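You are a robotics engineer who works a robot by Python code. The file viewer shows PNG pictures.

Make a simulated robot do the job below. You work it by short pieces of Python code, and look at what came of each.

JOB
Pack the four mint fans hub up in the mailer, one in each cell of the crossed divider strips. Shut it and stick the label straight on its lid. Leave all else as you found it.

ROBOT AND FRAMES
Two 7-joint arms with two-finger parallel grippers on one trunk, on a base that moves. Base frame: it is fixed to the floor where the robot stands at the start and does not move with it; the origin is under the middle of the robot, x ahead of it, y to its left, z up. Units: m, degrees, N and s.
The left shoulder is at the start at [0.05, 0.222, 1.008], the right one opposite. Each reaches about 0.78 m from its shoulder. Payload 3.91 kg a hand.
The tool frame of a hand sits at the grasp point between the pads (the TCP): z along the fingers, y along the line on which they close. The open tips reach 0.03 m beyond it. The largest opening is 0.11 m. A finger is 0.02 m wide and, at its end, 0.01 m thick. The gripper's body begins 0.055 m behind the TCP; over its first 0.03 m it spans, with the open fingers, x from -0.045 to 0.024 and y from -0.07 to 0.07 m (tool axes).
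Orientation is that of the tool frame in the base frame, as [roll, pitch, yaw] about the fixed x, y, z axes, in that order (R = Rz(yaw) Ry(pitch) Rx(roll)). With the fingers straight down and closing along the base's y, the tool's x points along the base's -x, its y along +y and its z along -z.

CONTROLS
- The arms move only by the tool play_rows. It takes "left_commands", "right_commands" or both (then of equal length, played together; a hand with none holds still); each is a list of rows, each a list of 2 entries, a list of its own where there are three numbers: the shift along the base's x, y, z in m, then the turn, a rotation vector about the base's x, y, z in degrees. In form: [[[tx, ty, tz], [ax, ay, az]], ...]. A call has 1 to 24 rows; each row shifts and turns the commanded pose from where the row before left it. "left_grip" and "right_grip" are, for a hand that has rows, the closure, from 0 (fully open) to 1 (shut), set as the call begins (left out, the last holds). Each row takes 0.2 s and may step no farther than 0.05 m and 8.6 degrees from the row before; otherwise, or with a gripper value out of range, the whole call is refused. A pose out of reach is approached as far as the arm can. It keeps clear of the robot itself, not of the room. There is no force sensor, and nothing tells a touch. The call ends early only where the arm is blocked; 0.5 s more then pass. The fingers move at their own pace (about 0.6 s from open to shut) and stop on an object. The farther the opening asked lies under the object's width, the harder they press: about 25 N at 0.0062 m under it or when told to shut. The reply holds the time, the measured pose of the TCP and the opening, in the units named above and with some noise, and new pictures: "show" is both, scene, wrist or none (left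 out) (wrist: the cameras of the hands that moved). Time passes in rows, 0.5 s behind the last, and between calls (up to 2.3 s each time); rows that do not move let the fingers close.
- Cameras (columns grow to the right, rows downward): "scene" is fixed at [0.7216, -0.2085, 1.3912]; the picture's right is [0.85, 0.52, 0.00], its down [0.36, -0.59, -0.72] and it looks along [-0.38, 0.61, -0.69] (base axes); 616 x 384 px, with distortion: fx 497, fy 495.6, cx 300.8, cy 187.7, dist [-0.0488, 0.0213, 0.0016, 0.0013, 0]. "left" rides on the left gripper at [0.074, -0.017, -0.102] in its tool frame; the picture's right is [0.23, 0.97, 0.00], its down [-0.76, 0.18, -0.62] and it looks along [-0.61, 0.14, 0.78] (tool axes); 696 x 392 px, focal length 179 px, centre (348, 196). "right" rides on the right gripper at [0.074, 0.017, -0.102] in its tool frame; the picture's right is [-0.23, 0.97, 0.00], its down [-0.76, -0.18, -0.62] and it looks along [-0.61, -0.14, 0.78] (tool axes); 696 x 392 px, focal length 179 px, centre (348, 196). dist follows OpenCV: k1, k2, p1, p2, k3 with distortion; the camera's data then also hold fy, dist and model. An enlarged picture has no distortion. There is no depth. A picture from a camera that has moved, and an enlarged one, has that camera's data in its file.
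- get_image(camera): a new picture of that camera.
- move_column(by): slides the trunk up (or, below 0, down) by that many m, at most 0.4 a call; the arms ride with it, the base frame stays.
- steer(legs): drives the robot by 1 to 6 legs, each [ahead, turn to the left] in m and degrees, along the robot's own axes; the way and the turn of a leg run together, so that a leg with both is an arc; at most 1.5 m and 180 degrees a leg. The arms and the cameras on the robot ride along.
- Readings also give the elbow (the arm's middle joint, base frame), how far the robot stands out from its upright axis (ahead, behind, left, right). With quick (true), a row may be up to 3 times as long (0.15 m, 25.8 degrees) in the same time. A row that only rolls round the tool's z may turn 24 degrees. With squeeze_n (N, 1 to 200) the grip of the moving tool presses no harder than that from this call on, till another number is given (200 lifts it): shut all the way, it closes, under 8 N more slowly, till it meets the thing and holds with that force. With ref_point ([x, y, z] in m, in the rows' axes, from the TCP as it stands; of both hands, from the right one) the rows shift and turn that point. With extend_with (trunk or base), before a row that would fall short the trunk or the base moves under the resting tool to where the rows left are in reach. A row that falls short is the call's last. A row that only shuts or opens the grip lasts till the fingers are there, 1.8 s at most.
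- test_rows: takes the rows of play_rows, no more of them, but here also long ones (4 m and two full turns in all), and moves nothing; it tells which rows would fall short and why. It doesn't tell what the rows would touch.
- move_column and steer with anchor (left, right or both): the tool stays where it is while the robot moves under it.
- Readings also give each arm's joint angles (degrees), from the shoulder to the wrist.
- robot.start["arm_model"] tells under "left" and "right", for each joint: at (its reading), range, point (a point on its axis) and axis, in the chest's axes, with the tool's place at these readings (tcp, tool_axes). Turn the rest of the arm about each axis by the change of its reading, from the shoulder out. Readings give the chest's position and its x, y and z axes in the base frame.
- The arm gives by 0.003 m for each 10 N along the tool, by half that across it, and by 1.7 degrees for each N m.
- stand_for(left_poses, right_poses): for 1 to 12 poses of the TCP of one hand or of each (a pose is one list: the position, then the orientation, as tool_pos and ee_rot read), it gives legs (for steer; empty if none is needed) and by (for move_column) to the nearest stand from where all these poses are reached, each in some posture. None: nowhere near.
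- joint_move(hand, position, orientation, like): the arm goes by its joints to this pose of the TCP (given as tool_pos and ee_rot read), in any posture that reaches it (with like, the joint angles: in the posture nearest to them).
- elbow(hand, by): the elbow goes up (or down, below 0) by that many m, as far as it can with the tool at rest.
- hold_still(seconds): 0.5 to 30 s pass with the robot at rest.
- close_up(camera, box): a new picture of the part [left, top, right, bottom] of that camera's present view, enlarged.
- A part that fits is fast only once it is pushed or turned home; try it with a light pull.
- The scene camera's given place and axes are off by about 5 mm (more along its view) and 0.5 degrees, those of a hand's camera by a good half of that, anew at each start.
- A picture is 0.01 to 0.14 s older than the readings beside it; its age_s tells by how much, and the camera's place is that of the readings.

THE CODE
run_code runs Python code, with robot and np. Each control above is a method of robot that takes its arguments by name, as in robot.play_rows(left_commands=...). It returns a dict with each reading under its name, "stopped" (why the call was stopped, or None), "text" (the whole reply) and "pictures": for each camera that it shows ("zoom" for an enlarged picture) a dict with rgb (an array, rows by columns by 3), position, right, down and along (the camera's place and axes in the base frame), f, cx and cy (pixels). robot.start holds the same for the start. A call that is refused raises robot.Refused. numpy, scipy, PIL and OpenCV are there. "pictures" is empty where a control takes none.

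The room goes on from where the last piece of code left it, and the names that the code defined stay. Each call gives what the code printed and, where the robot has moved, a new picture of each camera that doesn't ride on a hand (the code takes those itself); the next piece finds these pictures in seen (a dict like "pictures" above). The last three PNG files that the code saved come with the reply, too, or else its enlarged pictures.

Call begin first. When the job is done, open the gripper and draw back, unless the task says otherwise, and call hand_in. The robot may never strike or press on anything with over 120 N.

Request:
begin()

```text
The code runs in /workdir/runs/start0.
time: 0.0
left_tool_pos: [0.3838, 0.3895, 0.9819]
left_ee_rot: [-180.0, 0.0, 180.0]
left_opening: 0.1099
left_joint angles: [109.4, 72.9, -81.8, 99.8, 101.0, -115.2, 29.7]
left_elbow: [0.1471, 0.4991, 1.0477]
right_tool_pos: [0.4536, -0.0037, 0.9312]
right_ee_rot: [-180.0, 0.0, -179.9]
right_opening: 0.1102
right_joint angles: [92.2, 9.7, -71.0, 80.6, -91.0, 109.5, -109.0]
right_elbow: [0.3466, -0.2522, 1.0272]
trunk travel left (down, up): [-0.25, 0.232]
robot x, y, heading: [0.0014, -0.0014, -0.3]
stands out: [0.498, 0.293, 0.562, 0.321]
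chest position: [0.0, -0.0007, 1.0094]
chest axes: [[1.0, 0.0, 0.0], [0.0, 1.0, 0.0], [0.0, 0.0, 1.0]]
at 0 s; pictures: scene
```

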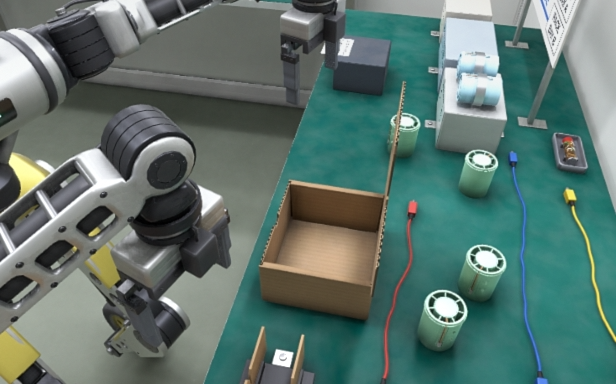

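```python
from PIL import Image
import json
print(robot.start.keys())
print(robot.start['text'] if 'text' in robot.start else '')
print(json.dumps(robot.start['arm_model'], default=str)[:3000])
def save(p, name, scale=1):
    im = Image.fromarray(np.asarray(p['rgb']).astype(np.uint8))
    if scale!=1: im = im.resize((int(im.width*scale), int(im.height*scale)), Image.LANCZOS)
    im.save(name)
for c in ['scene','left','right']:
    r = robot.get_image(camera=c)
    p = r['pictures'][c]
    print(c, {k:v for k,v in p.items() if k!='rgb'})
    save(p, c+'.png', 2)
```

```text
dict_keys(['stopped', 'text', 'time', 'left_tool_pos', 'left_ee_rot', 'left_opening', 'left_joint angles', 'left_elbow', 'right_tool_pos', 'right_ee_rot', 'right_opening', 'right_joint angles', 'right_elbow', 'trunk travel left (down, up)', 'robot x, y, heading', 'stands out', 'chest position', 'chest axes', 'pictures', 'arm_model'])
time: 0.0
left_tool_pos: [0.3838, 0.3895, 0.9819]
left_ee_rot: [-180.0, 0.0, 180.0]
left_opening: 0.1099
left_joint angles: [109.4, 72.9, -81.8, 99.8, 101.0, -115.2, 29.7]
left_elbow: [0.1471, 0.4991, 1.0477]
right_tool_pos: [0.4536, -0.0037, 0.9312]
right_ee_rot: [-180.0, 0.0, -179.9]
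right_opening: 0.1102
right_joint angles: [92.2, 9.7, -71.0, 80.6, -91.0, 109.5, -109.0]
right_elbow: [0.3466, -0.2522, 1.0272]
trunk travel left (down, up): [-0.25, 0.232]
robot x, y, heading: [0.0014, -0.0014, -0.3]
stands out: [0.498, 0.293, 0.562, 0.321]
chest position: [0.0, -0.0007, 1.0094]
chest axes: [[1.0, 0.0, 0.0], [0.0, 1.0, 0.0], [0.0, 0.0, 1.0]]
{"left": {"at": [109.38, 72.92, -81.82, 99.78, 100.97, -115.17, 29.73], "range": [[-66.0, 170.0], [-23.0, 147.0], [-147.0, 147.0], [2.0, 144.0], [-164.0, 164.0], [-115.0, 115.0], [-172.0, 172.0]], "point": [[0.05, 0.1578, 0.0], [0.05, 0.2222, 0.0], [0.0747, 0.3076, 0.0087], [0.1494, 0.5009, 0.038], [0.2301, 0.4774, 0.0806], [0.384, 0.3895, 0.1639], [0.384, 0.3895, 0.1089]], "axis": [[0.0, -1.0, 0.0], [-0.3319, 0.0, 0.9433], [-0.277, -0.9559, -0.0975], [0.4568, -0.0418, -0.8886], [-0.786, 0.4488, -0.4252], [-0.4959, -0.8684, 0.0], [0.0001, 0.0, 1.0]], "slides": [false, false, false, false, false, false, false], "tcp": [0.384, 0.3895, -0.0261], "tool_axes": [[-1.0, 0.0, 0.0001], [0.0, 1.0, 0.0], [-0.0001, 0.0, -1.0]]}, "right": {"at": [92.19, 9.74, -70.96, 80.61, -91.04, 109.49, -108.96], "range": [[-66.0, 170.0], [-23.0, 147.0], [-147.0, 147.0], [2.0, 144.0], [-164.0, 164.0], [-115.0, 115.0], [-172.0, 172.0]], "point": [[0.05, -0.1578, 0.0], [0.05, -0.2222, 0.0], [0.1379, -0.2373, 0.0034], [0.346, -0.254, 0.0178], [0.3932, -0.1782, 0.0482], [0.4532, -0.0036, 0.1136], [0.4532, -0.0035, 0.0586]], "axis": [[0.0, -1.0, 0.0], [0.0381, 0.0, -0.9993], [0.9849, -0.1692, 0.0376], [-0.0912, -0.3215, 0.9425], [0.3061, 0.8916, 0.3338], [-0.9458, 0.3247, 0.0], [0.0, 0.0001, -1.0]], "slides": [false, false, false, false, false, false, false], "tcp": [0.4532, -0.0035, -0.0764], "tool_axes": [[-1.0, -0.0001, 0.0], [-0.0001, 1.0, 0.0001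], [0.0, 0.0001, -1.0]]}}
scene {'position': array([ 0.7216, -0.2085,  1.3912]), 'right': array([0.8521, 0.5234, 0.    ]), 'down': array([ 0.3632, -0.5913, -0.72  ]), 'along': array([-0.3769,  0.6135, -0.694 ]), 'f': 497.0, 'cx': 300.8, 'cy': 187.7, 'fy': 495.6, 'dist': array([-0.0488,  0.0213,  0.0016,  0.0013,  0.    ]), 'model': 'radial', 'age_s': 0.115}
left {'position': array([0.3127, 0.3742, 1.0833]), 'right': array([-2.265e-01,  9.740e-01,  3.000e-04]), 'down': array([0.7622, 0.1771, 0.6227]), 'along': array([ 0.6065,  0.1414, -0.7824]), 'f': 179.1, 'cx': 348.0, 'cy': 196.0, 'age_s': 0.085}
right {'position': array([0.3786, 0.0141, 1.0327]), 'right': array([2.275e-01, 9.738e-01, 2.000e-04]), 'down': array([ 0.7619, -0.1781,  0.6227]), 'along': array([ 0.6064, -0.1415, -0.7825]), 'f': 179.1, 'cx': 348.0, 'cy': 196.0, 'age_s': 0.092}
at 0 s; pictures: scene.png, left.png, right.png
```

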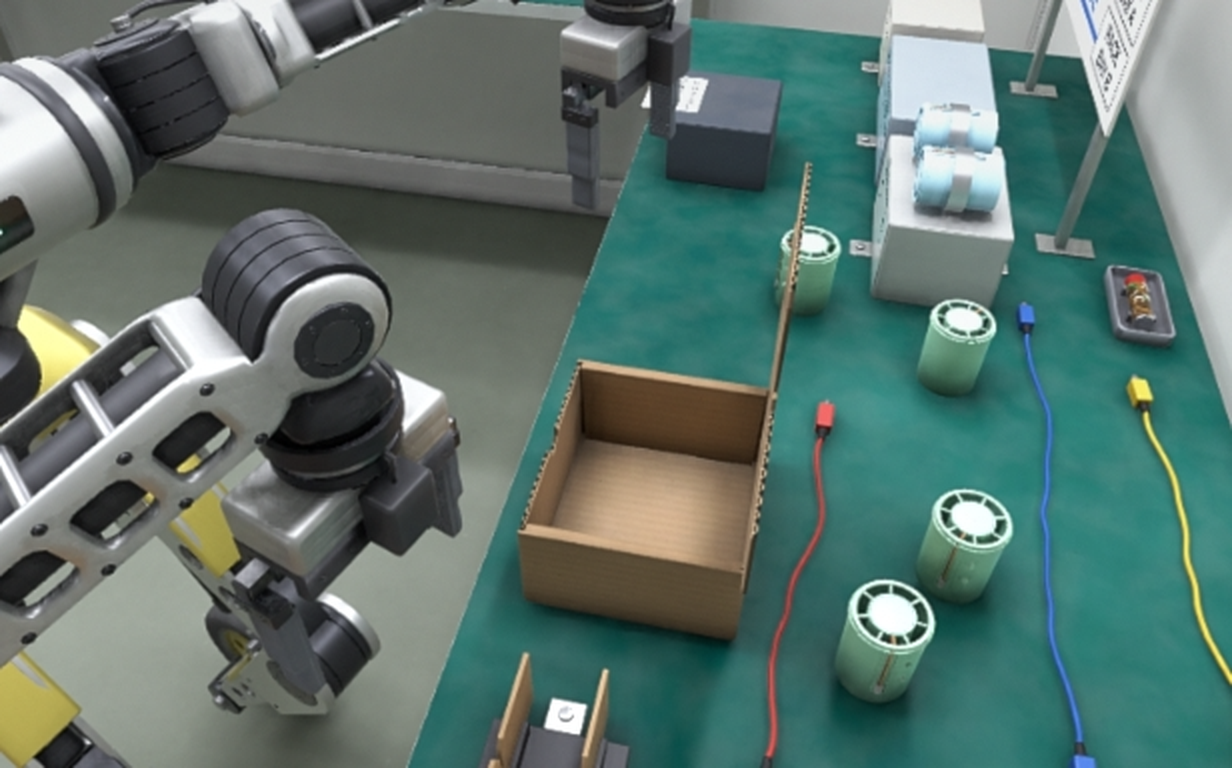

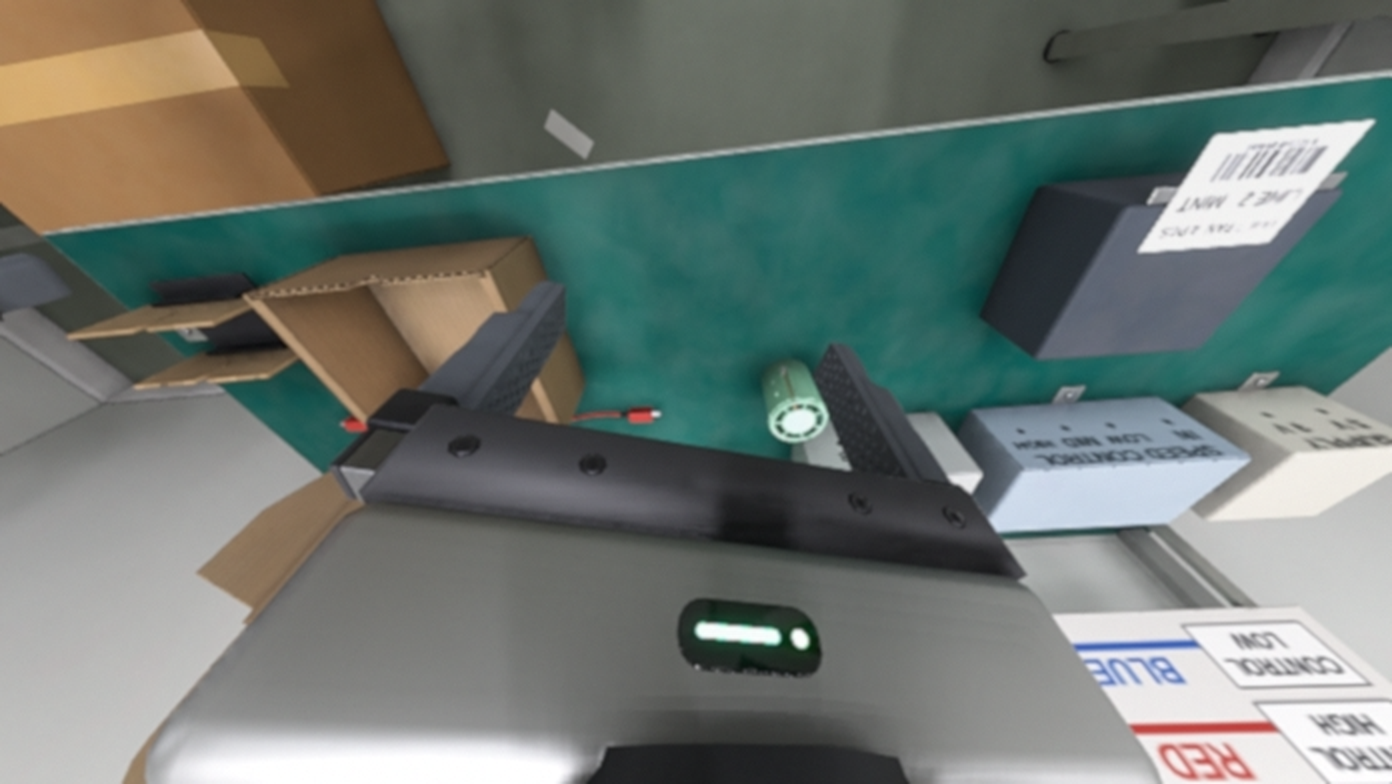

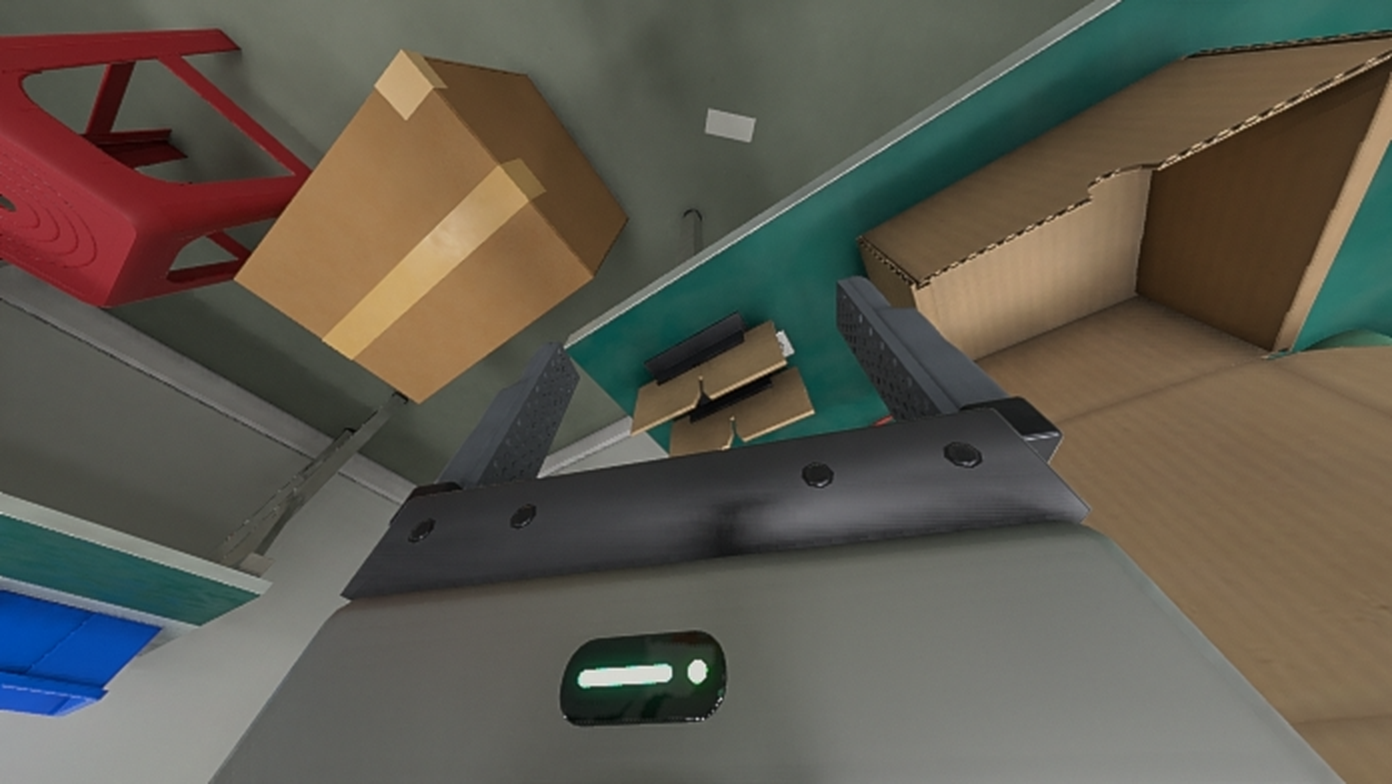

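```python
def zoom(cam, box, name):
    r = robot.close_up(camera=cam, box=box)
    p = r['pictures']['zoom']
    save(p, name)
    print(name, p['rgb'].shape, {k:v for k,v in p.items() if k!='rgb'})
    return p
z1 = zoom('scene',[230,160,430,340],'z1.png')
z2 = zoom('right',[290,130,440,240],'z2.png')
z3 = zoom('scene',[200,290,360,384],'z3.png')
```

```text
z1.png (385, 616, 3) {'position': array([ 0.7216, -0.2085,  1.3912]), 'right': array([0.8521, 0.5234, 0.    ]), 'down': array([ 0.3632, -0.5913, -0.72  ]), 'along': array([-0.3769,  0.6135, -0.694 ]), 'f': 1054.7, 'cx': 245.7, 'cy': 59.2, 'age_s': 0.115}
z2.png (392, 696, 3) {'position': array([0.3786, 0.0141, 1.0327]), 'right': array([2.275e-01, 9.738e-01, 2.000e-04]), 'down': array([ 0.7619, -0.1781,  0.6227]), 'along': array([ 0.6064, -0.1415, -0.7825]), 'f': 638.2, 'cx': 287.4, 'cy': 235.2, 'age_s': 0.092}
z3.png (385, 616, 3) {'position': array([ 0.7216, -0.2085,  1.3912]), 'right': array([0.8521, 0.5234, 0.    ]), 'down': array([ 0.3632, -0.5913, -0.72  ]), 'along': array([-0.3769,  0.6135, -0.694 ]), 'f': 1899.8, 'cx': 388.8, 'cy': -382.9, 'age_s': 0.115}
at 0 s; pictures: z1.png, z2.png, z3.png
```

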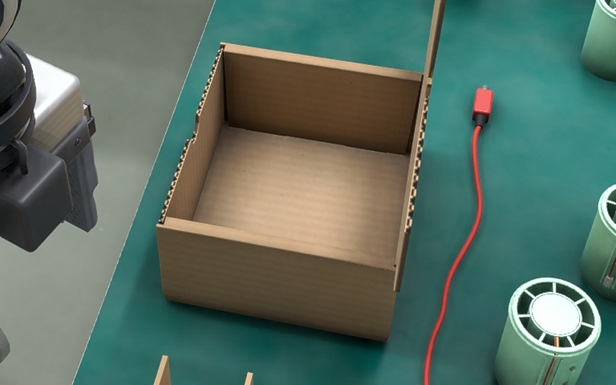

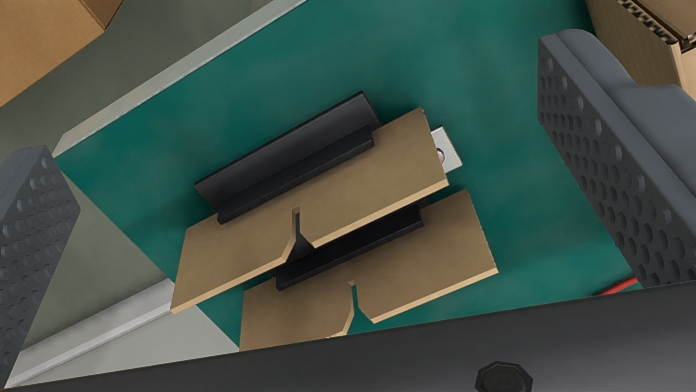

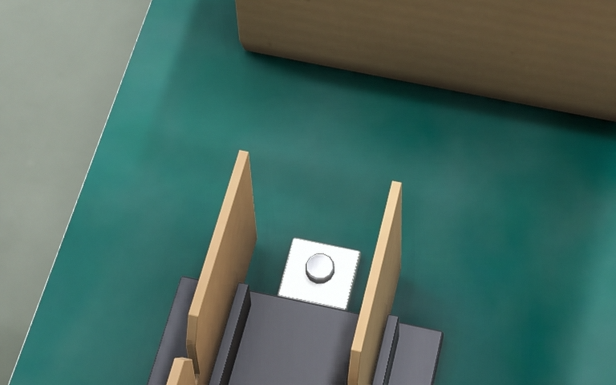

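```python
import cv2
from scipy.spatial.transform import Rotation as Rot
np.set_printoptions(precision=4, suppress=True, linewidth=150)
def ray(p, u, v):
    f=p['f']; fy=p.get('fy',f)
    if 'dist' in p and p['dist'] is not None:
        K=np.array([[f,0,p['cx']],[0,fy,p['cy']],[0,0,1.]])
        x,y=cv2.undistortPoints(np.array([[[u,v]]],float),K,np.array(p['dist'],float))[0,0]
    else:
        x=(u-p['cx'])/f; y=(v-p['cy'])/fy
    d=np.array(p['right'])*x+np.array(p['down'])*y+np.array(p['along'])
    return np.array(p['position'],float), d/np.linalg.norm(d)
def onz(p,u,v,z):
    o,d=ray(p,u,v); return o+d*(z-o[2])/d[2]
def tri(*obs):
    A=np.zeros((3,3)); b=np.zeros(3); rs=[]
    for p,u,v in obs:
        o,d=ray(p,u,v); M=np.eye(3)-np.outer(d,d); A+=M; b+=M@o; rs.append((o,M))
    X=np.linalg.solve(A,b)
    return X, [round(float(np.linalg.norm(M@(X-o))),4) for o,M in rs]
def proj(p,X):
    X=np.asarray(X,float)-np.array(p['position'])
    x,y,z=X@np.array(p['right']),X@np.array(p['down']),X@np.array(p['along'])
    x=x/z;y=y/z
    if 'dist' in p and p['dist'] is not None:
        k1,k2,p1,p2,k3=p['dist']; r2=x*x+y*y; g=1+k1*r2+k2*r2*r2+k3*r2**3
        x,y=x*g+2*p1*x*y+p2*(r2+2*x*x), y*g+p1*(r2+2*y*y)+2*p2*x*y
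    return np.array([p['cx']+p['f']*x, p['cy']+p.get('fy',p['f'])*y]).T
S0=robot.get_image(camera='scene')['pictures']['scene']
L0=robot.get_image(camera='left')['pictures']['left']
R0=robot.get_image(camera='right')['pictures']['right']
print('box top near-right(front) corner', tri((z1,158,224),(R0,915/2,288/2),(L0,245/2,295/2)))
print('box bottom near corner', tri((z1,164,297),(R0,860/2,240/2)))
print('box top far-left corner', tri((z1,221,44),(L0,490/2,272/2)))
print('strip1 top corner', tri((z3,244,152),(z2,446,181)))
print('strip2 top corner', tri((z3,397,183),(z2,496,269)))
print('fan top', tri((S0,815/2,243/2),(L0,798/2,418/2)))
print('disp bottom corner', tri((S0,668/2,178/2),(L0,1040/2,186/2)))
print('disp bottom corner', tri((S0,765/2,190/2),(L0,983/2,316/2)))
print('disp top corner', tri((S0,775/2,135/2),(L0,1037/2,358/2)))
```

```text
box top near-right(front) corner (array([0.4702, 0.1056, 0.8617]), [0.005, 0.0023, 0.0046])
box bottom near corner (array([0.4681, 0.1012, 0.7899]), [0.0009, 0.0009])
box top far-left corner (array([0.4151, 0.2654, 0.8638]), [0.0051, 0.0051])
strip1 top corner (array([0.5142, 0.0403, 0.8434]), [0.0, 0.0])
strip2 top corner (array([0.5616, 0.0567, 0.8427]), [0.0002, 0.0002])
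fan top (array([0.5028, 0.5127, 0.8525]), [0.0033, 0.0033])
disp bottom corner (array([0.3002, 0.6156, 0.8003]), [0.0005, 0.0005])
disp bottom corner (array([0.3965, 0.6548, 0.7948]), [0.0012, 0.0012])
disp top corner (array([0.3984, 0.6568, 0.8603]), [0.0024, 0.0024])
at 0 s; pictures: none, as the robot has not moved
```

```python
from PIL import ImageDraw
def ortho(p, z, x0,x1,y0,y1, res=0.001, grid=0.05, name=None):
    # picture: up = +x, left = +y
    W=int((y1-y0)/res); H=int((x1-x0)/res)
    ys=y1-(np.arange(W)+.5)*res; xs=x1-(np.arange(H)+.5)*res
    Y,X=np.meshgrid(ys,xs)
    P=np.stack([X.ravel(),Y.ravel(),np.full(X.size,z)],1)
    uv=proj(p,P).reshape(H,W,2).astype(np.float32)
    front=((P-np.array(p['position']))@np.array(p['along'])>0.01).reshape(H,W)
    im=cv2.remap(np.asarray(p['rgb']).astype(np.uint8),uv[...,0],uv[...,1],cv2.INTER_CUBIC)
    im[~front]=0
    im=Image.fromarray(im); d=ImageDraw.Draw(im)
    if grid:
        for x in np.arange(np.ceil(x0/grid)*grid,x1,grid):
            r=(x1-x)/res; d.line([(0,r),(W,r)],fill=(255,255,0),width=1); d.text((2,r-11),'%.2f'%x,fill=(255,255,255))
        for y in np.arange(np.ceil(y0/grid)*grid,y1,grid):
            c=(y1-y)/res; d.line([(c,0),(c,H)],fill=(255,255,0),width=1); d.text((c+2,2),'%.2f'%y,fill=(255,255,255))
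    if name: im.save(name)
    return im
ortho(S0,0.79,0.2,1.1,-0.2,1.1,0.001,0.1,'o1.png')
for n,(u,v) in dict(f1=(815,243),f2=(963,318),f3=(972,518),f4=(890,611)).items():
    print(n,onz(S0,u/2,v/2,0.853))
for u,v in [(410,768),(645,130),(520,450)]:
    print('edge',onz(S0,u/2,v/2,0.79))
print('edge',onz(R0,565/2,345/2,0.79), onz(R0,1120/2,0,0.79))
zoom('scene',[400,220,540,360],'z1.png')
zoom('scene',[370,40,530,200],'z2.png')
```

```text
f1 [0.5034 0.517  0.853 ]
f2 [0.65   0.4844 0.853 ]
f3 [0.7181 0.2799 0.853 ]
f4 [0.6955 0.1799 0.853 ]
edge [ 0.4779 -0.0396  0.79  ]
edge [0.2197 0.706  0.79  ]
edge [0.3845 0.2141 0.79  ]
edge [ 0.4974 -0.1191  0.79  ] [0.3855 0.2141 0.79  ]
z1.png (385, 616, 3) {'position': array([ 0.7216, -0.2085,  1.3912]), 'right': array([0.8521, 0.5234, 0.    ]), 'down': array([ 0.3632, -0.5913, -0.72  ]), 'along': array([-0.3769,  0.6135, -0.694 ]), 'f': 1345.2, 'cx': -153.9, 'cy': -87.8, 'age_s': 0.115}
z2.png (385, 616, 3) {'position': array([ 0.7216, -0.2085,  1.3912]), 'right': array([0.8521, 0.5234, 0.    ]), 'down': array([ 0.3632, -0.5913, -0.72  ]), 'along': array([-0.3769,  0.6135, -0.694 ]), 'f': 1176.9, 'cx': -48.7, 'cy': 355.7, 'age_s': 0.115}
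at 0 s; pictures: o1.png, z1.png, z2.png
```

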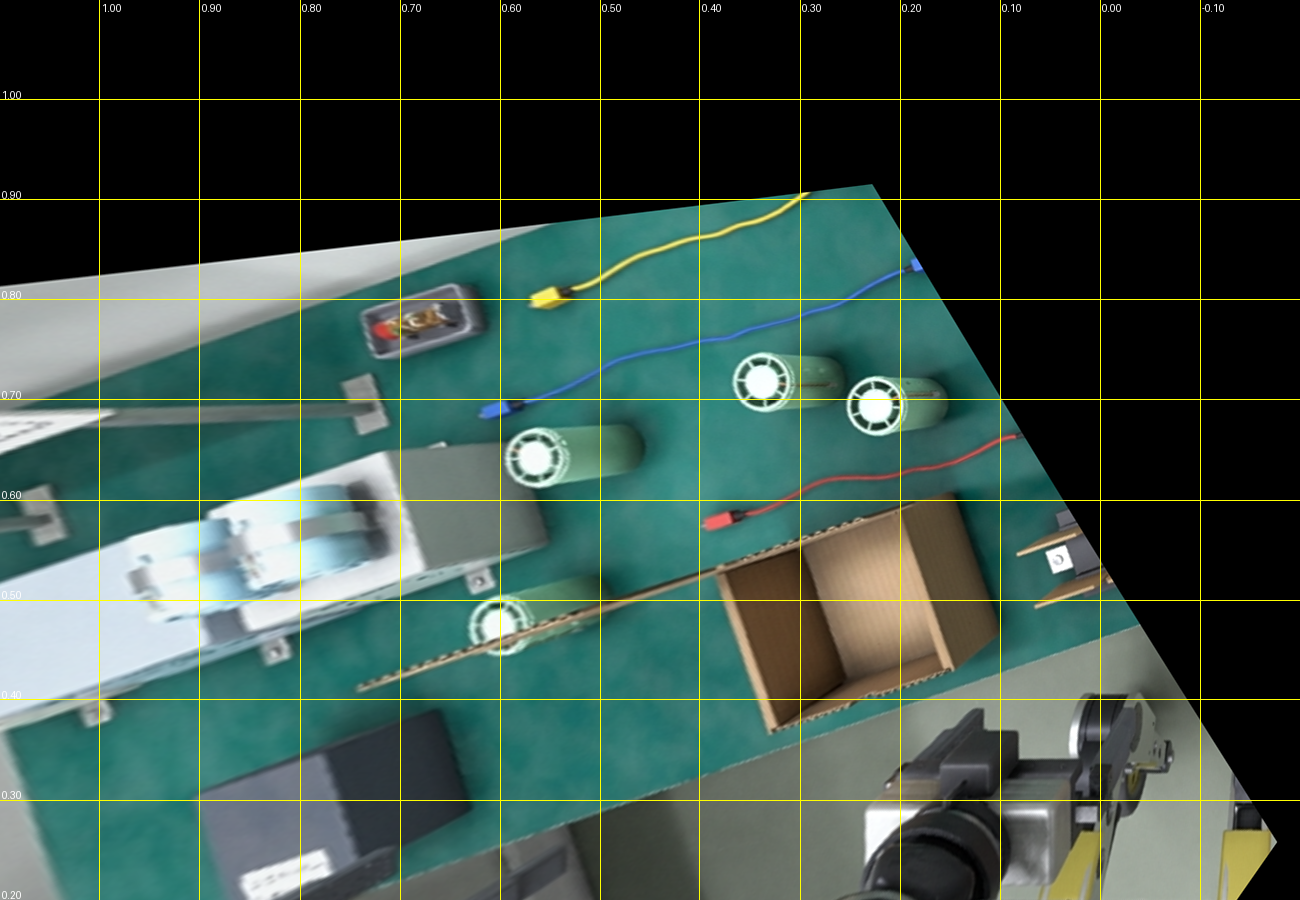

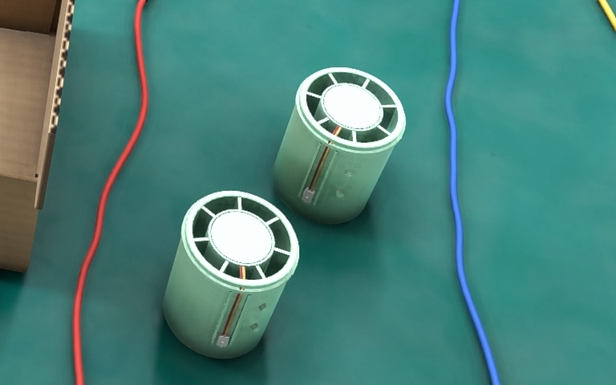

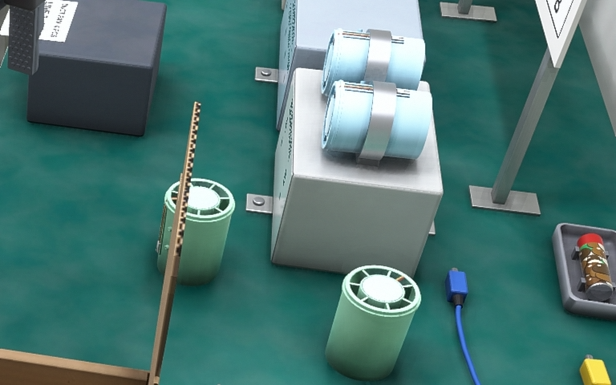

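```python
a=[robot.close_up(camera='scene',box=b)['pictures']['zoom'] for b in ([360,100,460,164],[430,140,530,204],[435,235,545,305],[390,282,510,357])]
im=Image.new('RGB',(1232,770))
for i,p in enumerate(a): im.paste(Image.fromarray(p['rgb']),((i%2)*616,(i//2)*385))
im.save('z1.png')
zoom('left',[480,30,696,200],'z2.png')
zoom('scene',[330,70,470,320],'z3.png')
```

```text
z2.png (392, 696, 3) {'position': array([0.3127, 0.3742, 1.0833]), 'right': array([-0.2265,  0.974 ,  0.0003]), 'down': array([0.7622, 0.1771, 0.6227]), 'along': array([ 0.6065,  0.1414, -0.7824]), 'f': 413.0, 'cx': -106.4, 'cy': 382.8, 'age_s': 0.085}
z3.png (385, 616, 3) {'position': array([ 0.7216, -0.2085,  1.3912]), 'right': array([0.8521, 0.5234, 0.    ]), 'down': array([ 0.3632, -0.5913, -0.72  ]), 'along': array([-0.3769,  0.6135, -0.694 ]), 'f': 757.8, 'cx': 155.7, 'cy': 181.5, 'age_s': 0.115}
at 0 s; pictures: z1.png, z2.png, z3.png
```

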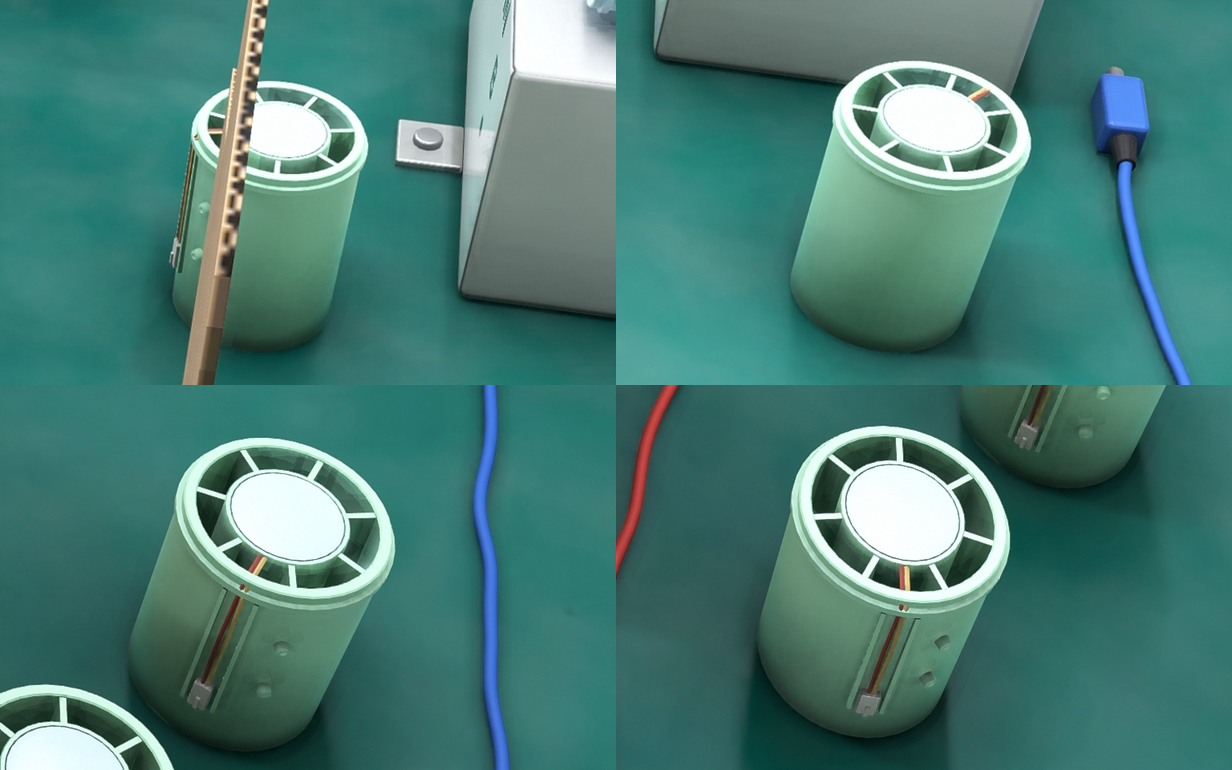

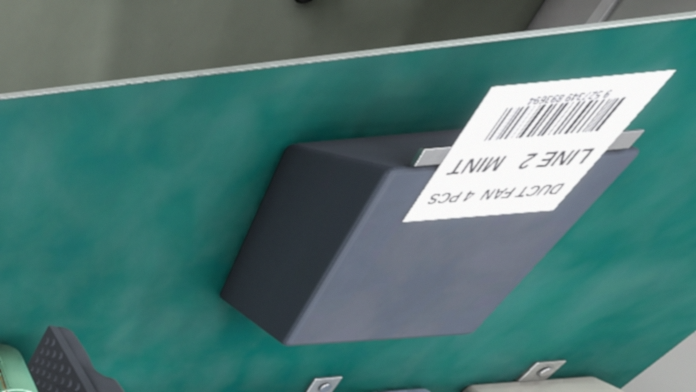

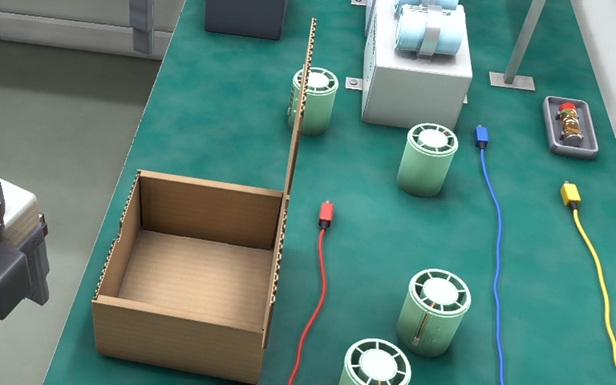

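```python
TH=np.radians(19.1)
RT=Rot.from_euler('z',TH).as_matrix()   # table frame -> base frame
def T2B(p): return RT@np.asarray(p,float)
def B2T(p): return RT.T@np.asarray(p,float)
def camT(p):
    q=dict(p)
    for k in ('position','right','down','along'): q[k]=B2T(p[k])
    return q
AM=robot.start['arm_model']
def fk(hand,q,allpts=False):
    m=AM[hand]; R=np.eye(3); t=np.zeros(3); pts=[]; axs=[]
    for i in range(7):
        a=np.array(m['axis'][i],float); a/=np.linalg.norm(a); p=np.array(m['point'][i],float)
        pts.append(R@p+t); axs.append(R@a)
        Ri=Rot.from_rotvec(a*np.radians(q[i]-m['at'][i])).as_matrix()
        t=R@(p-Ri@p)+t; R=R@Ri
    P=R@np.array(m['tcp'])+t; Rt=R@np.array(m['tool_axes']).T
    return (P,Rt,np.array(pts),np.array(axs)) if allpts else (P,Rt)
for h in ('left','right'):
    P,Rt,pts,axs=fk(h,AM[h]['at'],True); print(h,P,np.linalg.norm(pts[3]-pts[1]),np.linalg.norm(pts[5]-pts[3]))
    print(fk(h,[0]*7,True)[2])
S0t,L0t,R0t=camT(S0),camT(L0),camT(R0)
z2r=camT(robot.close_up(camera='right',box=[290,130,440,240])['pictures']['zoom'])
for n,(u,v) in dict(s1L=(446,181),s1R=(171,309),s2L=(496,269),slotA=(287,260),slotB=(315,249)).items():
    print(n,onz(z2r,u,v,0.843))
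print('table corner',onz(z2r,54,158,0.79), onz(z2r,240,348,0.79))
print('wheel',onz(S0t,165,330,0.08))
```

```text
left [ 0.384   0.3895 -0.0261] 0.2983254095781987 0.2886138077085017
[[ 0.05    0.1578  0.    ]
 [ 0.05    0.2222  0.    ]
 [ 0.05    0.2223 -0.0893]
 [ 0.0701  0.2222 -0.2976]
 [ 0.0502  0.2222 -0.3897]
 [ 0.0502  0.2222 -0.5856]
 [ 0.0502  0.2222 -0.6406]]
right [ 0.4532 -0.0035 -0.0764] 0.298234940944216 0.28873801273819144
[[ 0.05   -0.1578  0.    ]
 [ 0.05   -0.2222  0.    ]
 [ 0.05   -0.2222 -0.0893]
 [ 0.0699 -0.2222 -0.2976]
 [ 0.0499 -0.2221 -0.3897]
 [ 0.0498 -0.2221 -0.5856]
 [ 0.0497 -0.2221 -0.6406]]
s1L [ 0.4993 -0.1302  0.843 ]
s1R [ 0.4974 -0.2533  0.843 ]
s2L [ 0.5487 -0.1303  0.843 ]
slotA [ 0.5005 -0.1978  0.843 ]
slotB [ 0.5015 -0.1857  0.843 ]
table corner [ 0.4335 -0.2777  0.79  ] [ 0.5804 -0.2797  0.79  ]
wheel [0.0597 0.2179 0.08  ]
at 0 s; pictures: 019_zoom.png
```

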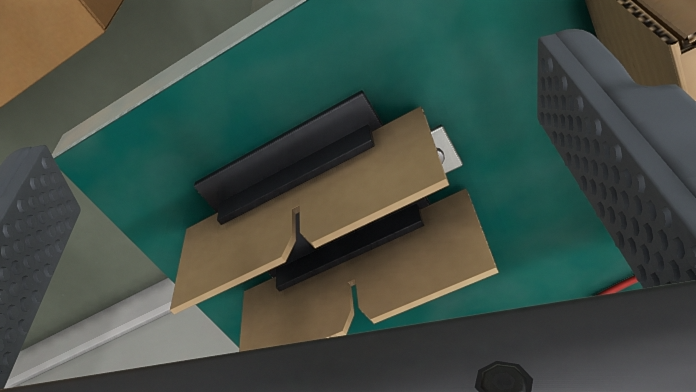

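```python
ST={}
def upd(r):
    ST.update({k:v for k,v in r.items() if k not in('pictures',)})
    if r.get('stopped'): print('STOPPED:',r['stopped'])
    return r
def pose(h):
    p=B2T(ST[h+'_tool_pos']); R=RT.T@Rot.from_euler('xyz',ST[h+'_ee_rot'],degrees=True).as_matrix()
    return p,R
def status():
    for h in ('left','right'):
        p,R=pose(h); print(h,'p',p,'x',R[:,0].round(3),'z',R[:,2].round(3),'open',ST[h+'_opening'],'q',ST[h+'_joint angles'],'elb',B2T(ST[h+'_elbow']))
    print('t',ST['time'],'base',ST['robot x, y, heading'],'chest',B2T(ST['chest position']),'travel',ST['trunk travel left (down, up)'],'out',ST['stands out'])
r=upd(robot.move_column(by=0.15)); status()
r=upd(robot.steer(legs=[[0,19.3]])); status(); print(r['text'])
def pic(c):
    return camT(robot.get_image(camera=c)['pictures'][c])
L1=pic('left'); R1=pic('right'); save(L1,'left.png',2); save(R1,'right.png',2)
```

```text
left p [0.4901 0.242  1.1308] x [-0.945  0.327  0.   ] z [-0. -0. -1.] open 0.1099 q [110.0, 72.9, -82.5, 99.7, 101.1, -115.0, 29.7] elb [0.3054 0.4232 1.1982]
right p [ 0.4261 -0.1514  1.0801] x [-0.946  0.326 -0.   ] z [-0. -0. -1.] open 0.1102 q [92.3, 9.8, -71.1, 80.6, -90.9, 109.4, -109.0] elb [ 0.2444 -0.3531  1.174 ]
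t 2.6 base [0.0014, -0.0014, -0.3] chest [ 0.0008 -0.0004  1.1563] travel [-0.4, 0.082] out [0.498, 0.293, 0.562, 0.321]
left p [0.3848 0.3896 1.1319] x [-1.    -0.002  0.002] z [-0.002 -0.    -1.   ] open 0.1099 q [110.0, 72.9, -82.4, 99.7, 101.1, -115.1, 29.7] elb [0.1463 0.4999 1.197 ]
right p [ 0.4539 -0.0035  1.081 ] x [-1.     0.    -0.002] z [ 0.002 -0.    -1.   ] open 0.1102 q [92.4, 9.7, -71.1, 80.4, -90.9, 109.4, -109.1] elb [ 0.3457 -0.2538  1.178 ]
t 4.2 base [-0.0006, 0.0026, 19.0] chest [ 0.0008 -0.0007  1.1563] travel [-0.399, 0.083] out [0.499, 0.293, 0.561, 0.321]
time: 4.2
left_tool_pos: [0.2361, 0.4941, 1.1319]
left_ee_rot: [-180.0, -0.1, -160.8]
left_opening: 0.1099
left_joint angles: [110.0, 72.9, -82.4, 99.7, 101.1, -115.1, 29.7]
left_elbow: [-0.0253, 0.5203, 1.197]
right_tool_pos: [0.4301, 0.1452, 1.081]
right_ee_rot: [-180.0, 0.1, -160.9]
right_opening: 0.1102
right_joint angles: [92.4, 9.7, -71.1, 80.4, -90.9, 109.4, -109.1]
right_elbow: [0.4097, -0.1267, 1.178]
trunk travel left (down, up): [-0.399, 0.083]
robot x, y, heading: [-0.0006, 0.0026, 19.0]
stands out: [0.499, 0.293, 0.561, 0.321]
chest position: [0.001, -0.0004, 1.1563]
chest axes: [[0.9451, 0.3268, -0.0001], [-0.3268, 0.9451, 0.0003], [0.0002, -0.0002, 1.0]]
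at 4 s; pictures: scene, left.png, right.png
```

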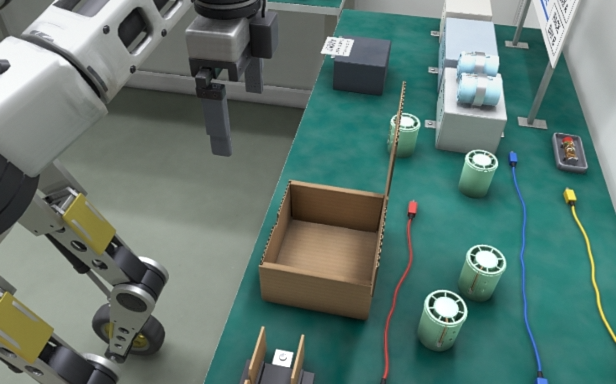

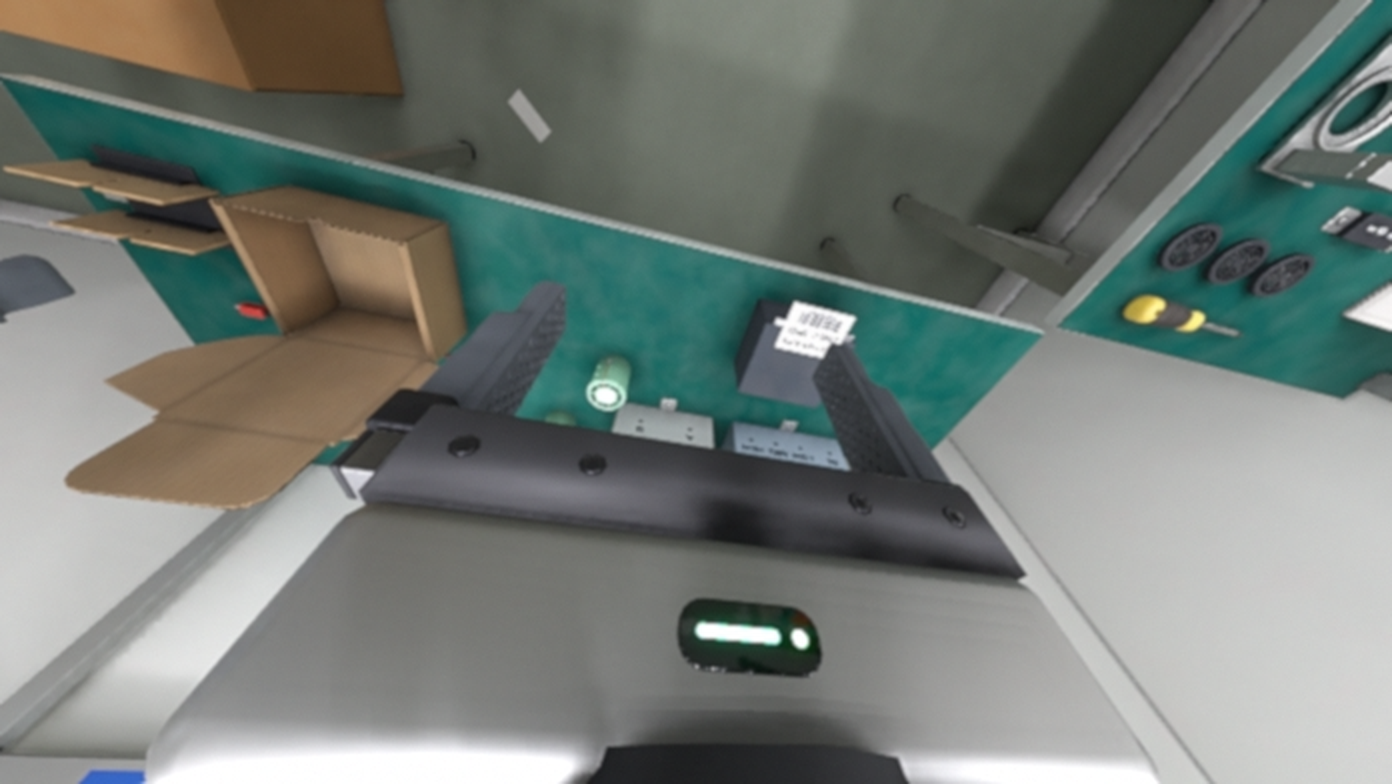

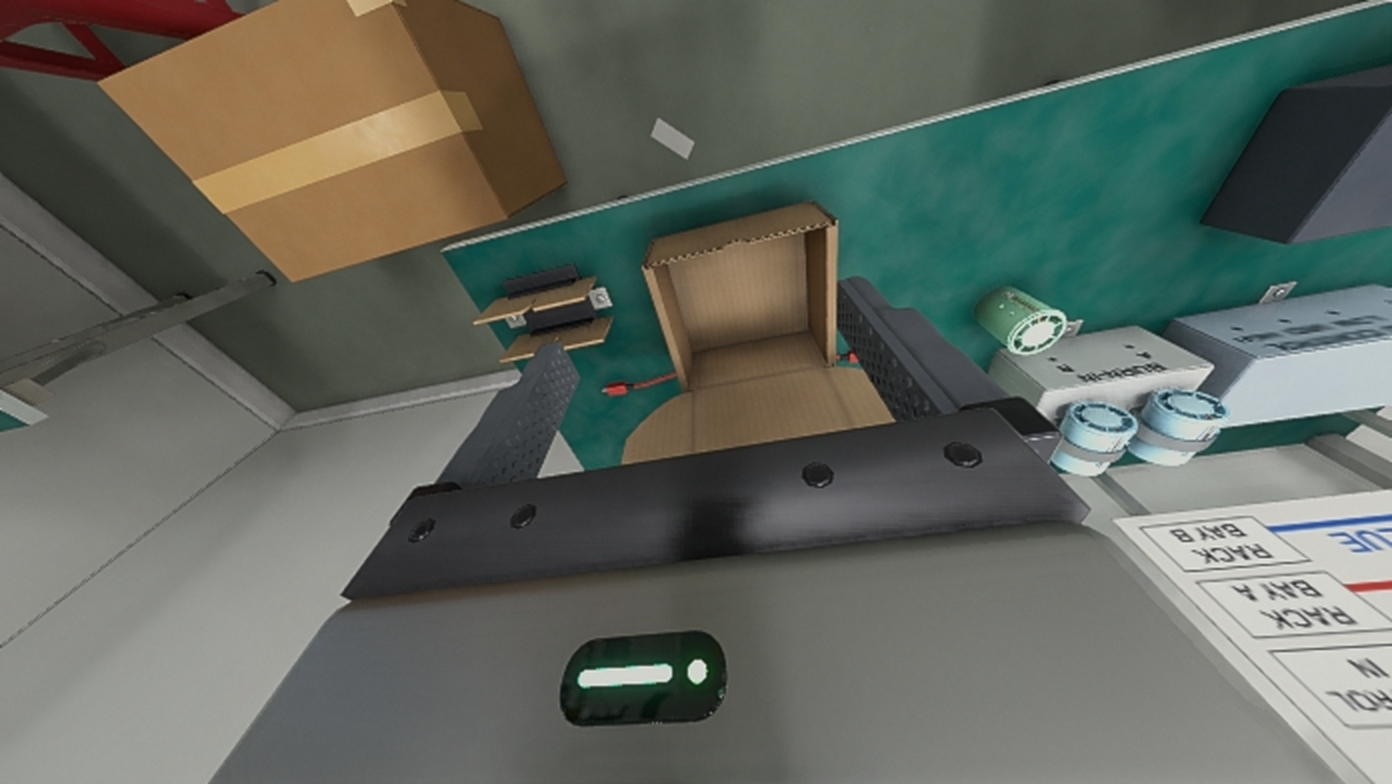

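```python
def Rz(a): return Rot.from_euler('z',a,degrees=True).as_matrix()
def Ry(a): return Rot.from_euler('y',a,degrees=True).as_matrix()
def Rx(a): return Rot.from_euler('x',a,degrees=True).as_matrix()
DOWN=np.diag([-1.,1,-1])
def mkrows(p0,R0,wps,step=0.03,astep=7.0):
    # wps: list of (p,R) in table frame
    rows=[]
    for p1,R1 in wps:
        p1=np.asarray(p1,float)
        dp=p1-p0; rv=Rot.from_matrix(R1@R0.T).as_rotvec(degrees=True)
        n=int(max(1,np.ceil(np.linalg.norm(dp)/step-1e-6),np.ceil(np.linalg.norm(rv)/astep-1e-6)))
        rows+= [[T2B(dp/n).tolist(),T2B(rv/n).tolist()] for _ in range(n)]
        p0,R0=p1,R1
    return rows
CMD={h:pose(h) for h in ('left','right')}
ZERO=[[0,0,0],[0,0,0]]
def sync(h=None):
    for k in ([h] if h else ['left','right']): CMD[k]=pose(k)
def err(h,p,R):
    a,b=pose(h); return (a-np.asarray(p)), Rot.from_matrix(b@R.T).as_rotvec(degrees=True)
def test(h,*wps,step=0.03,astep=7.0):
    rows=mkrows(*CMD[h],list(wps),0.1,20)
    r=robot.test_rows(**{h+'_commands':rows}); print(r['text']); return r
def go(h,*wps,step=0.03,astep=7.0,grip=None,sq=None,verbose=True,**kw):
    wps=[(w[0],w[1]) if isinstance(w,tuple) and len(w)==2 else (w,None) for w in wps]
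    W=[];Rl=CMD[h][1]
    for p,R in wps:
        Rl=Rl if R is None else R; W.append((np.asarray(p,float),Rl))
    rows=mkrows(*CMD[h],W,step,astep)
    for i in range(0,len(rows),24):
        a={h+'_commands':rows[i:i+24]}
        if grip is not None: a[h+'_grip']=grip
        if sq is not None: a['squeeze_n']=sq
        r=upd(robot.play_rows(**a,**kw))
        if r.get('stopped'):
            print(r['text']); sync(h); raise RuntimeError('stopped')
    CMD[h]=W[-1]
    e=err(h,*W[-1])
    if verbose: print(h,'at',pose(h)[0],'err mm',(e[0]*1000).round(1),'deg',e[1].round(1),'open',ST[h+'_opening'],'q',ST[h+'_joint angles'])
    return r
def grip(h,g,sq=None,n=1):
    a={h+'_commands':[ZERO]*n,h+'_grip':g}
    if sq is not None: a['squeeze_n']=sq
    r=upd(robot.play_rows(**a)); print(h,'opening',ST[h+'_opening']); return r
def gw(w): return float(np.clip(1-w/0.11,0,1))
test('right',([0.42,-0.03,1.0],Ry(-40)@DOWN))
```

```text
every row is in reach
at 4 s; pictures: scene
```

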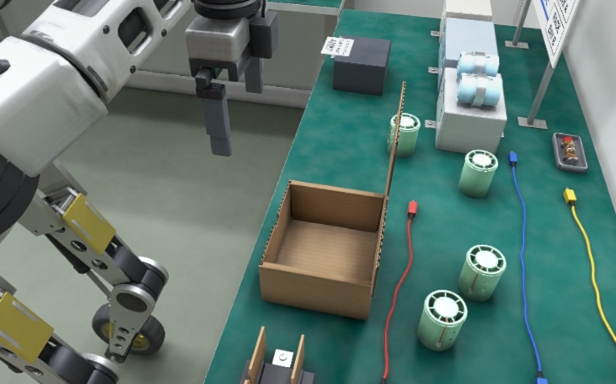

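```python
go('right',([0.42,-0.0,1.0],Ry(-50)@DOWN)); status()
R2=pic('right'); save(R2,'right.png',2)
def zoom(cam, box, name=None):
    p = camT(robot.close_up(camera=cam, box=[int(round(b)) for b in box])['pictures']['zoom'])
    if name: save(p, name, 2)
    return p
R2z=zoom('right',[240,40,520,230],'z1.png')
```

```text
right at [0.419  0.0004 1.0008] err mm [-1.   0.4  0.8] deg [-0.1  0.1 -0.2] open 0.1102 q [92.7, 13.9, -100.3, 122.2, -140.0, 97.7, -70.8]
left p [0.3844 0.3902 1.1319] x [-1.    -0.002  0.002] z [-0.002 -0.    -1.   ] open 0.1099 q [109.5, 73.2, -82.7, 100.2, 100.9, -114.4, 29.7] elb [0.1508 0.5005 1.1983]
right p [0.419  0.0004 1.0008] x [-0.644  0.    -0.765] z [ 0.765 -0.003 -0.644] open 0.1102 q [92.7, 13.9, -100.3, 122.2, -140.0, 97.7, -70.8] elb [ 0.3416 -0.2764  1.1725]
t 6.2 base [-0.0006, 0.0027, 19.0] chest [-0.001  -0.0005  1.1618] travel [-0.399, 0.083] out [0.448, 0.293, 0.562, 0.337]
at 6 s; pictures: scene, right.png, z1.png
```

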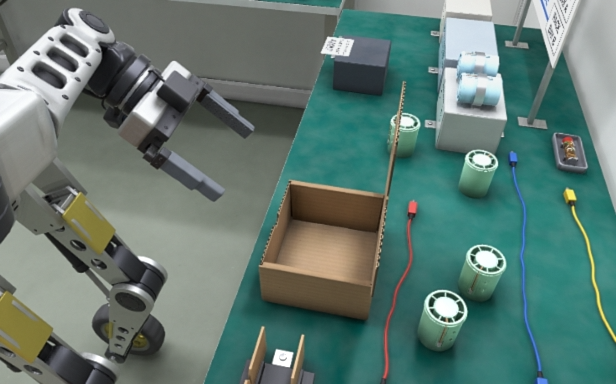

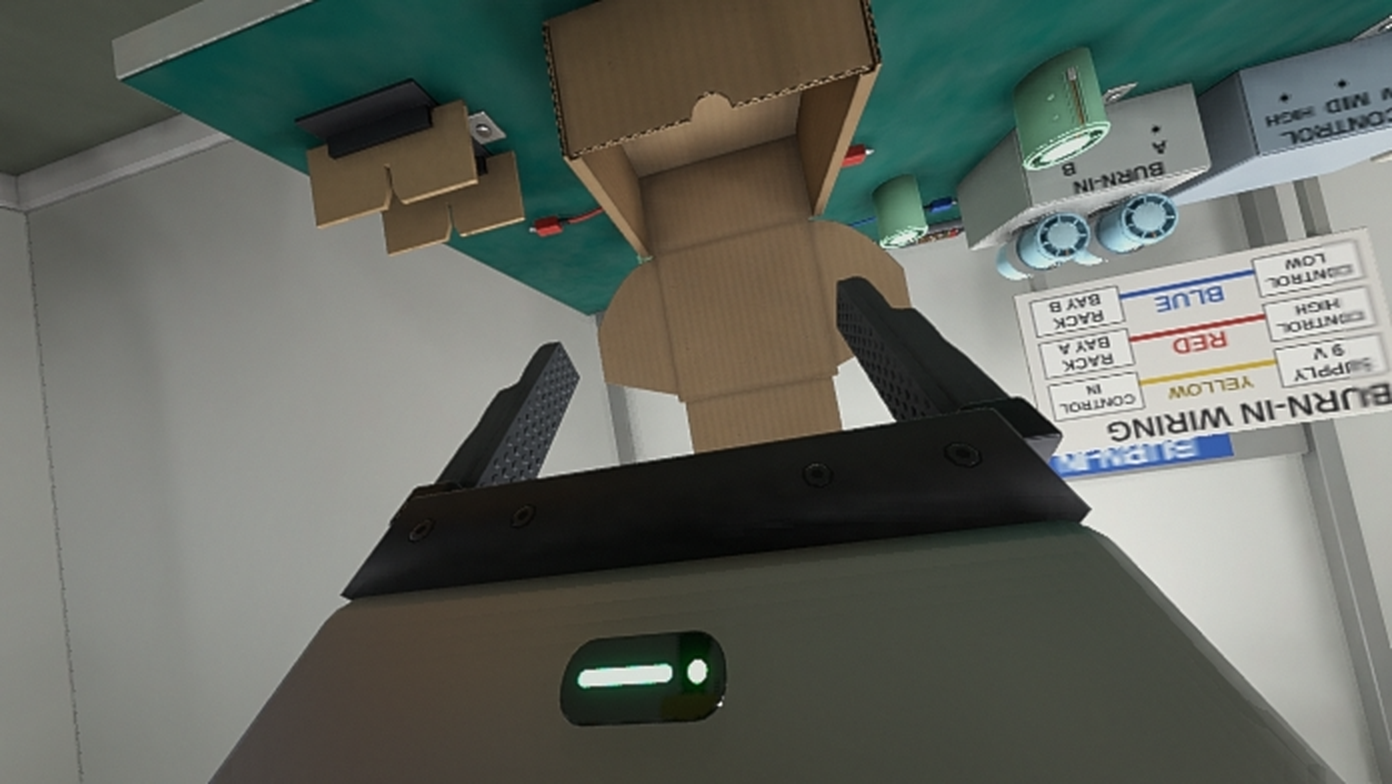

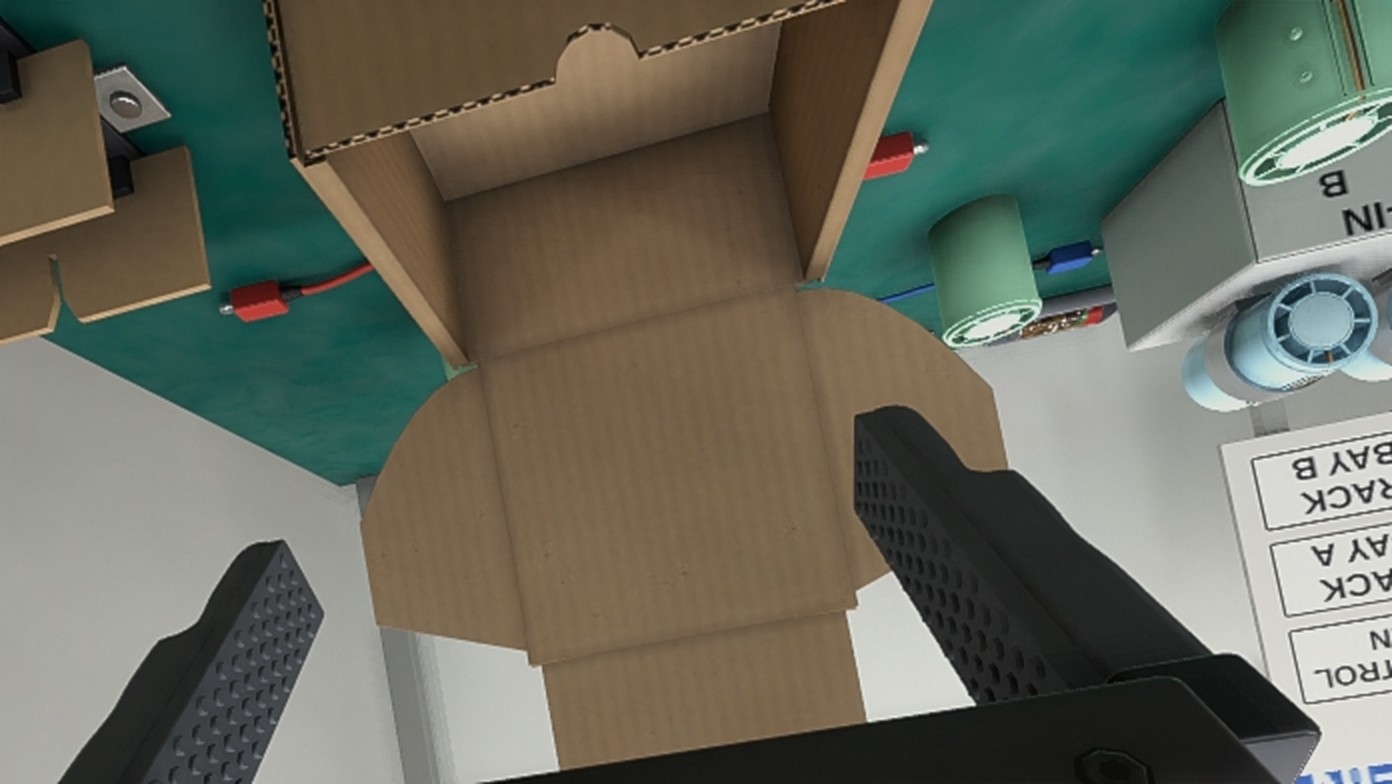

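```python
R2s=zoom('right',[140,30,280,135],'z2.png')
go('right',([0.44,0.03,1.04],Ry(-62)@DOWN))
R3=pic('right')
R3z=zoom('right',[220,0,520,230],'z1.png')
def planeview(p,o,ex,ey,x0,x1,y0,y1,res=0.0003,grid=0.01,name=None,lab=0.02):
    # picture right = ex, up = ey
    o,ex,ey=[np.asarray(a,float) for a in (o,ex,ey)]
    W=int(round((x1-x0)/res)); H=int(round((y1-y0)/res))
    X,Y=np.meshgrid(x0+(np.arange(W)+.5)*res,y1-(np.arange(H)+.5)*res)
    P=o+X.reshape(-1,1)*ex+Y.reshape(-1,1)*ey
    uv=proj(p,P).reshape(H,W,2).astype(np.float32)
    im=cv2.remap(np.asarray(p['rgb']).astype(np.uint8),uv[...,0],uv[...,1],cv2.INTER_CUBIC)
    im[((P-p['position'])@p['along']<0.005).reshape(H,W)]=0
    im=Image.fromarray(im).convert('RGBA'); ov=Image.new('RGBA',im.size,(0,0,0,0)); d=ImageDraw.Draw(ov)
    if grid:
        for k in range(int(np.ceil(x0/grid)),int(np.floor(x1/grid))+1):
            x=k*grid; c=(x-x0)/res; big=abs(x/lab-round(x/lab))<1e-6
            d.line([(c,0),(c,H)],fill=(255,255,0,110 if big else 45))
            if big: d.text((c+2,2),'%.2f'%x,fill=(255,255,255,255))
        for k in range(int(np.ceil(y0/grid)),int(np.floor(y1/grid))+1):
            y=k*grid; r=(y1-y)/res; big=abs(y/lab-round(y/lab))<1e-6
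            d.line([(0,r),(W,r)],fill=(255,255,0,110 if big else 45))
            if big: d.text((2,r-11),'%.2f'%y,fill=(255,255,255,255))
    im=Image.alpha_composite(im,ov).convert('RGB')
    if name: im.save(name)
    return im
planeview(R3z,[0.617,0,0],[0,1,0],[0,0,1],-0.15,0.2,0.78,1.1,0.0004,name='o1.png')
```

```text
right at [0.4381 0.0306 1.0402] err mm [-1.9  0.6  0.2] deg [-0.   0.  -0.1] open 0.1102 q [103.4, 5.6, -107.1, 117.7, -142.0, 96.6, -63.3]
at 7 s; pictures: scene, z2.png, z1.png, o1.png
```

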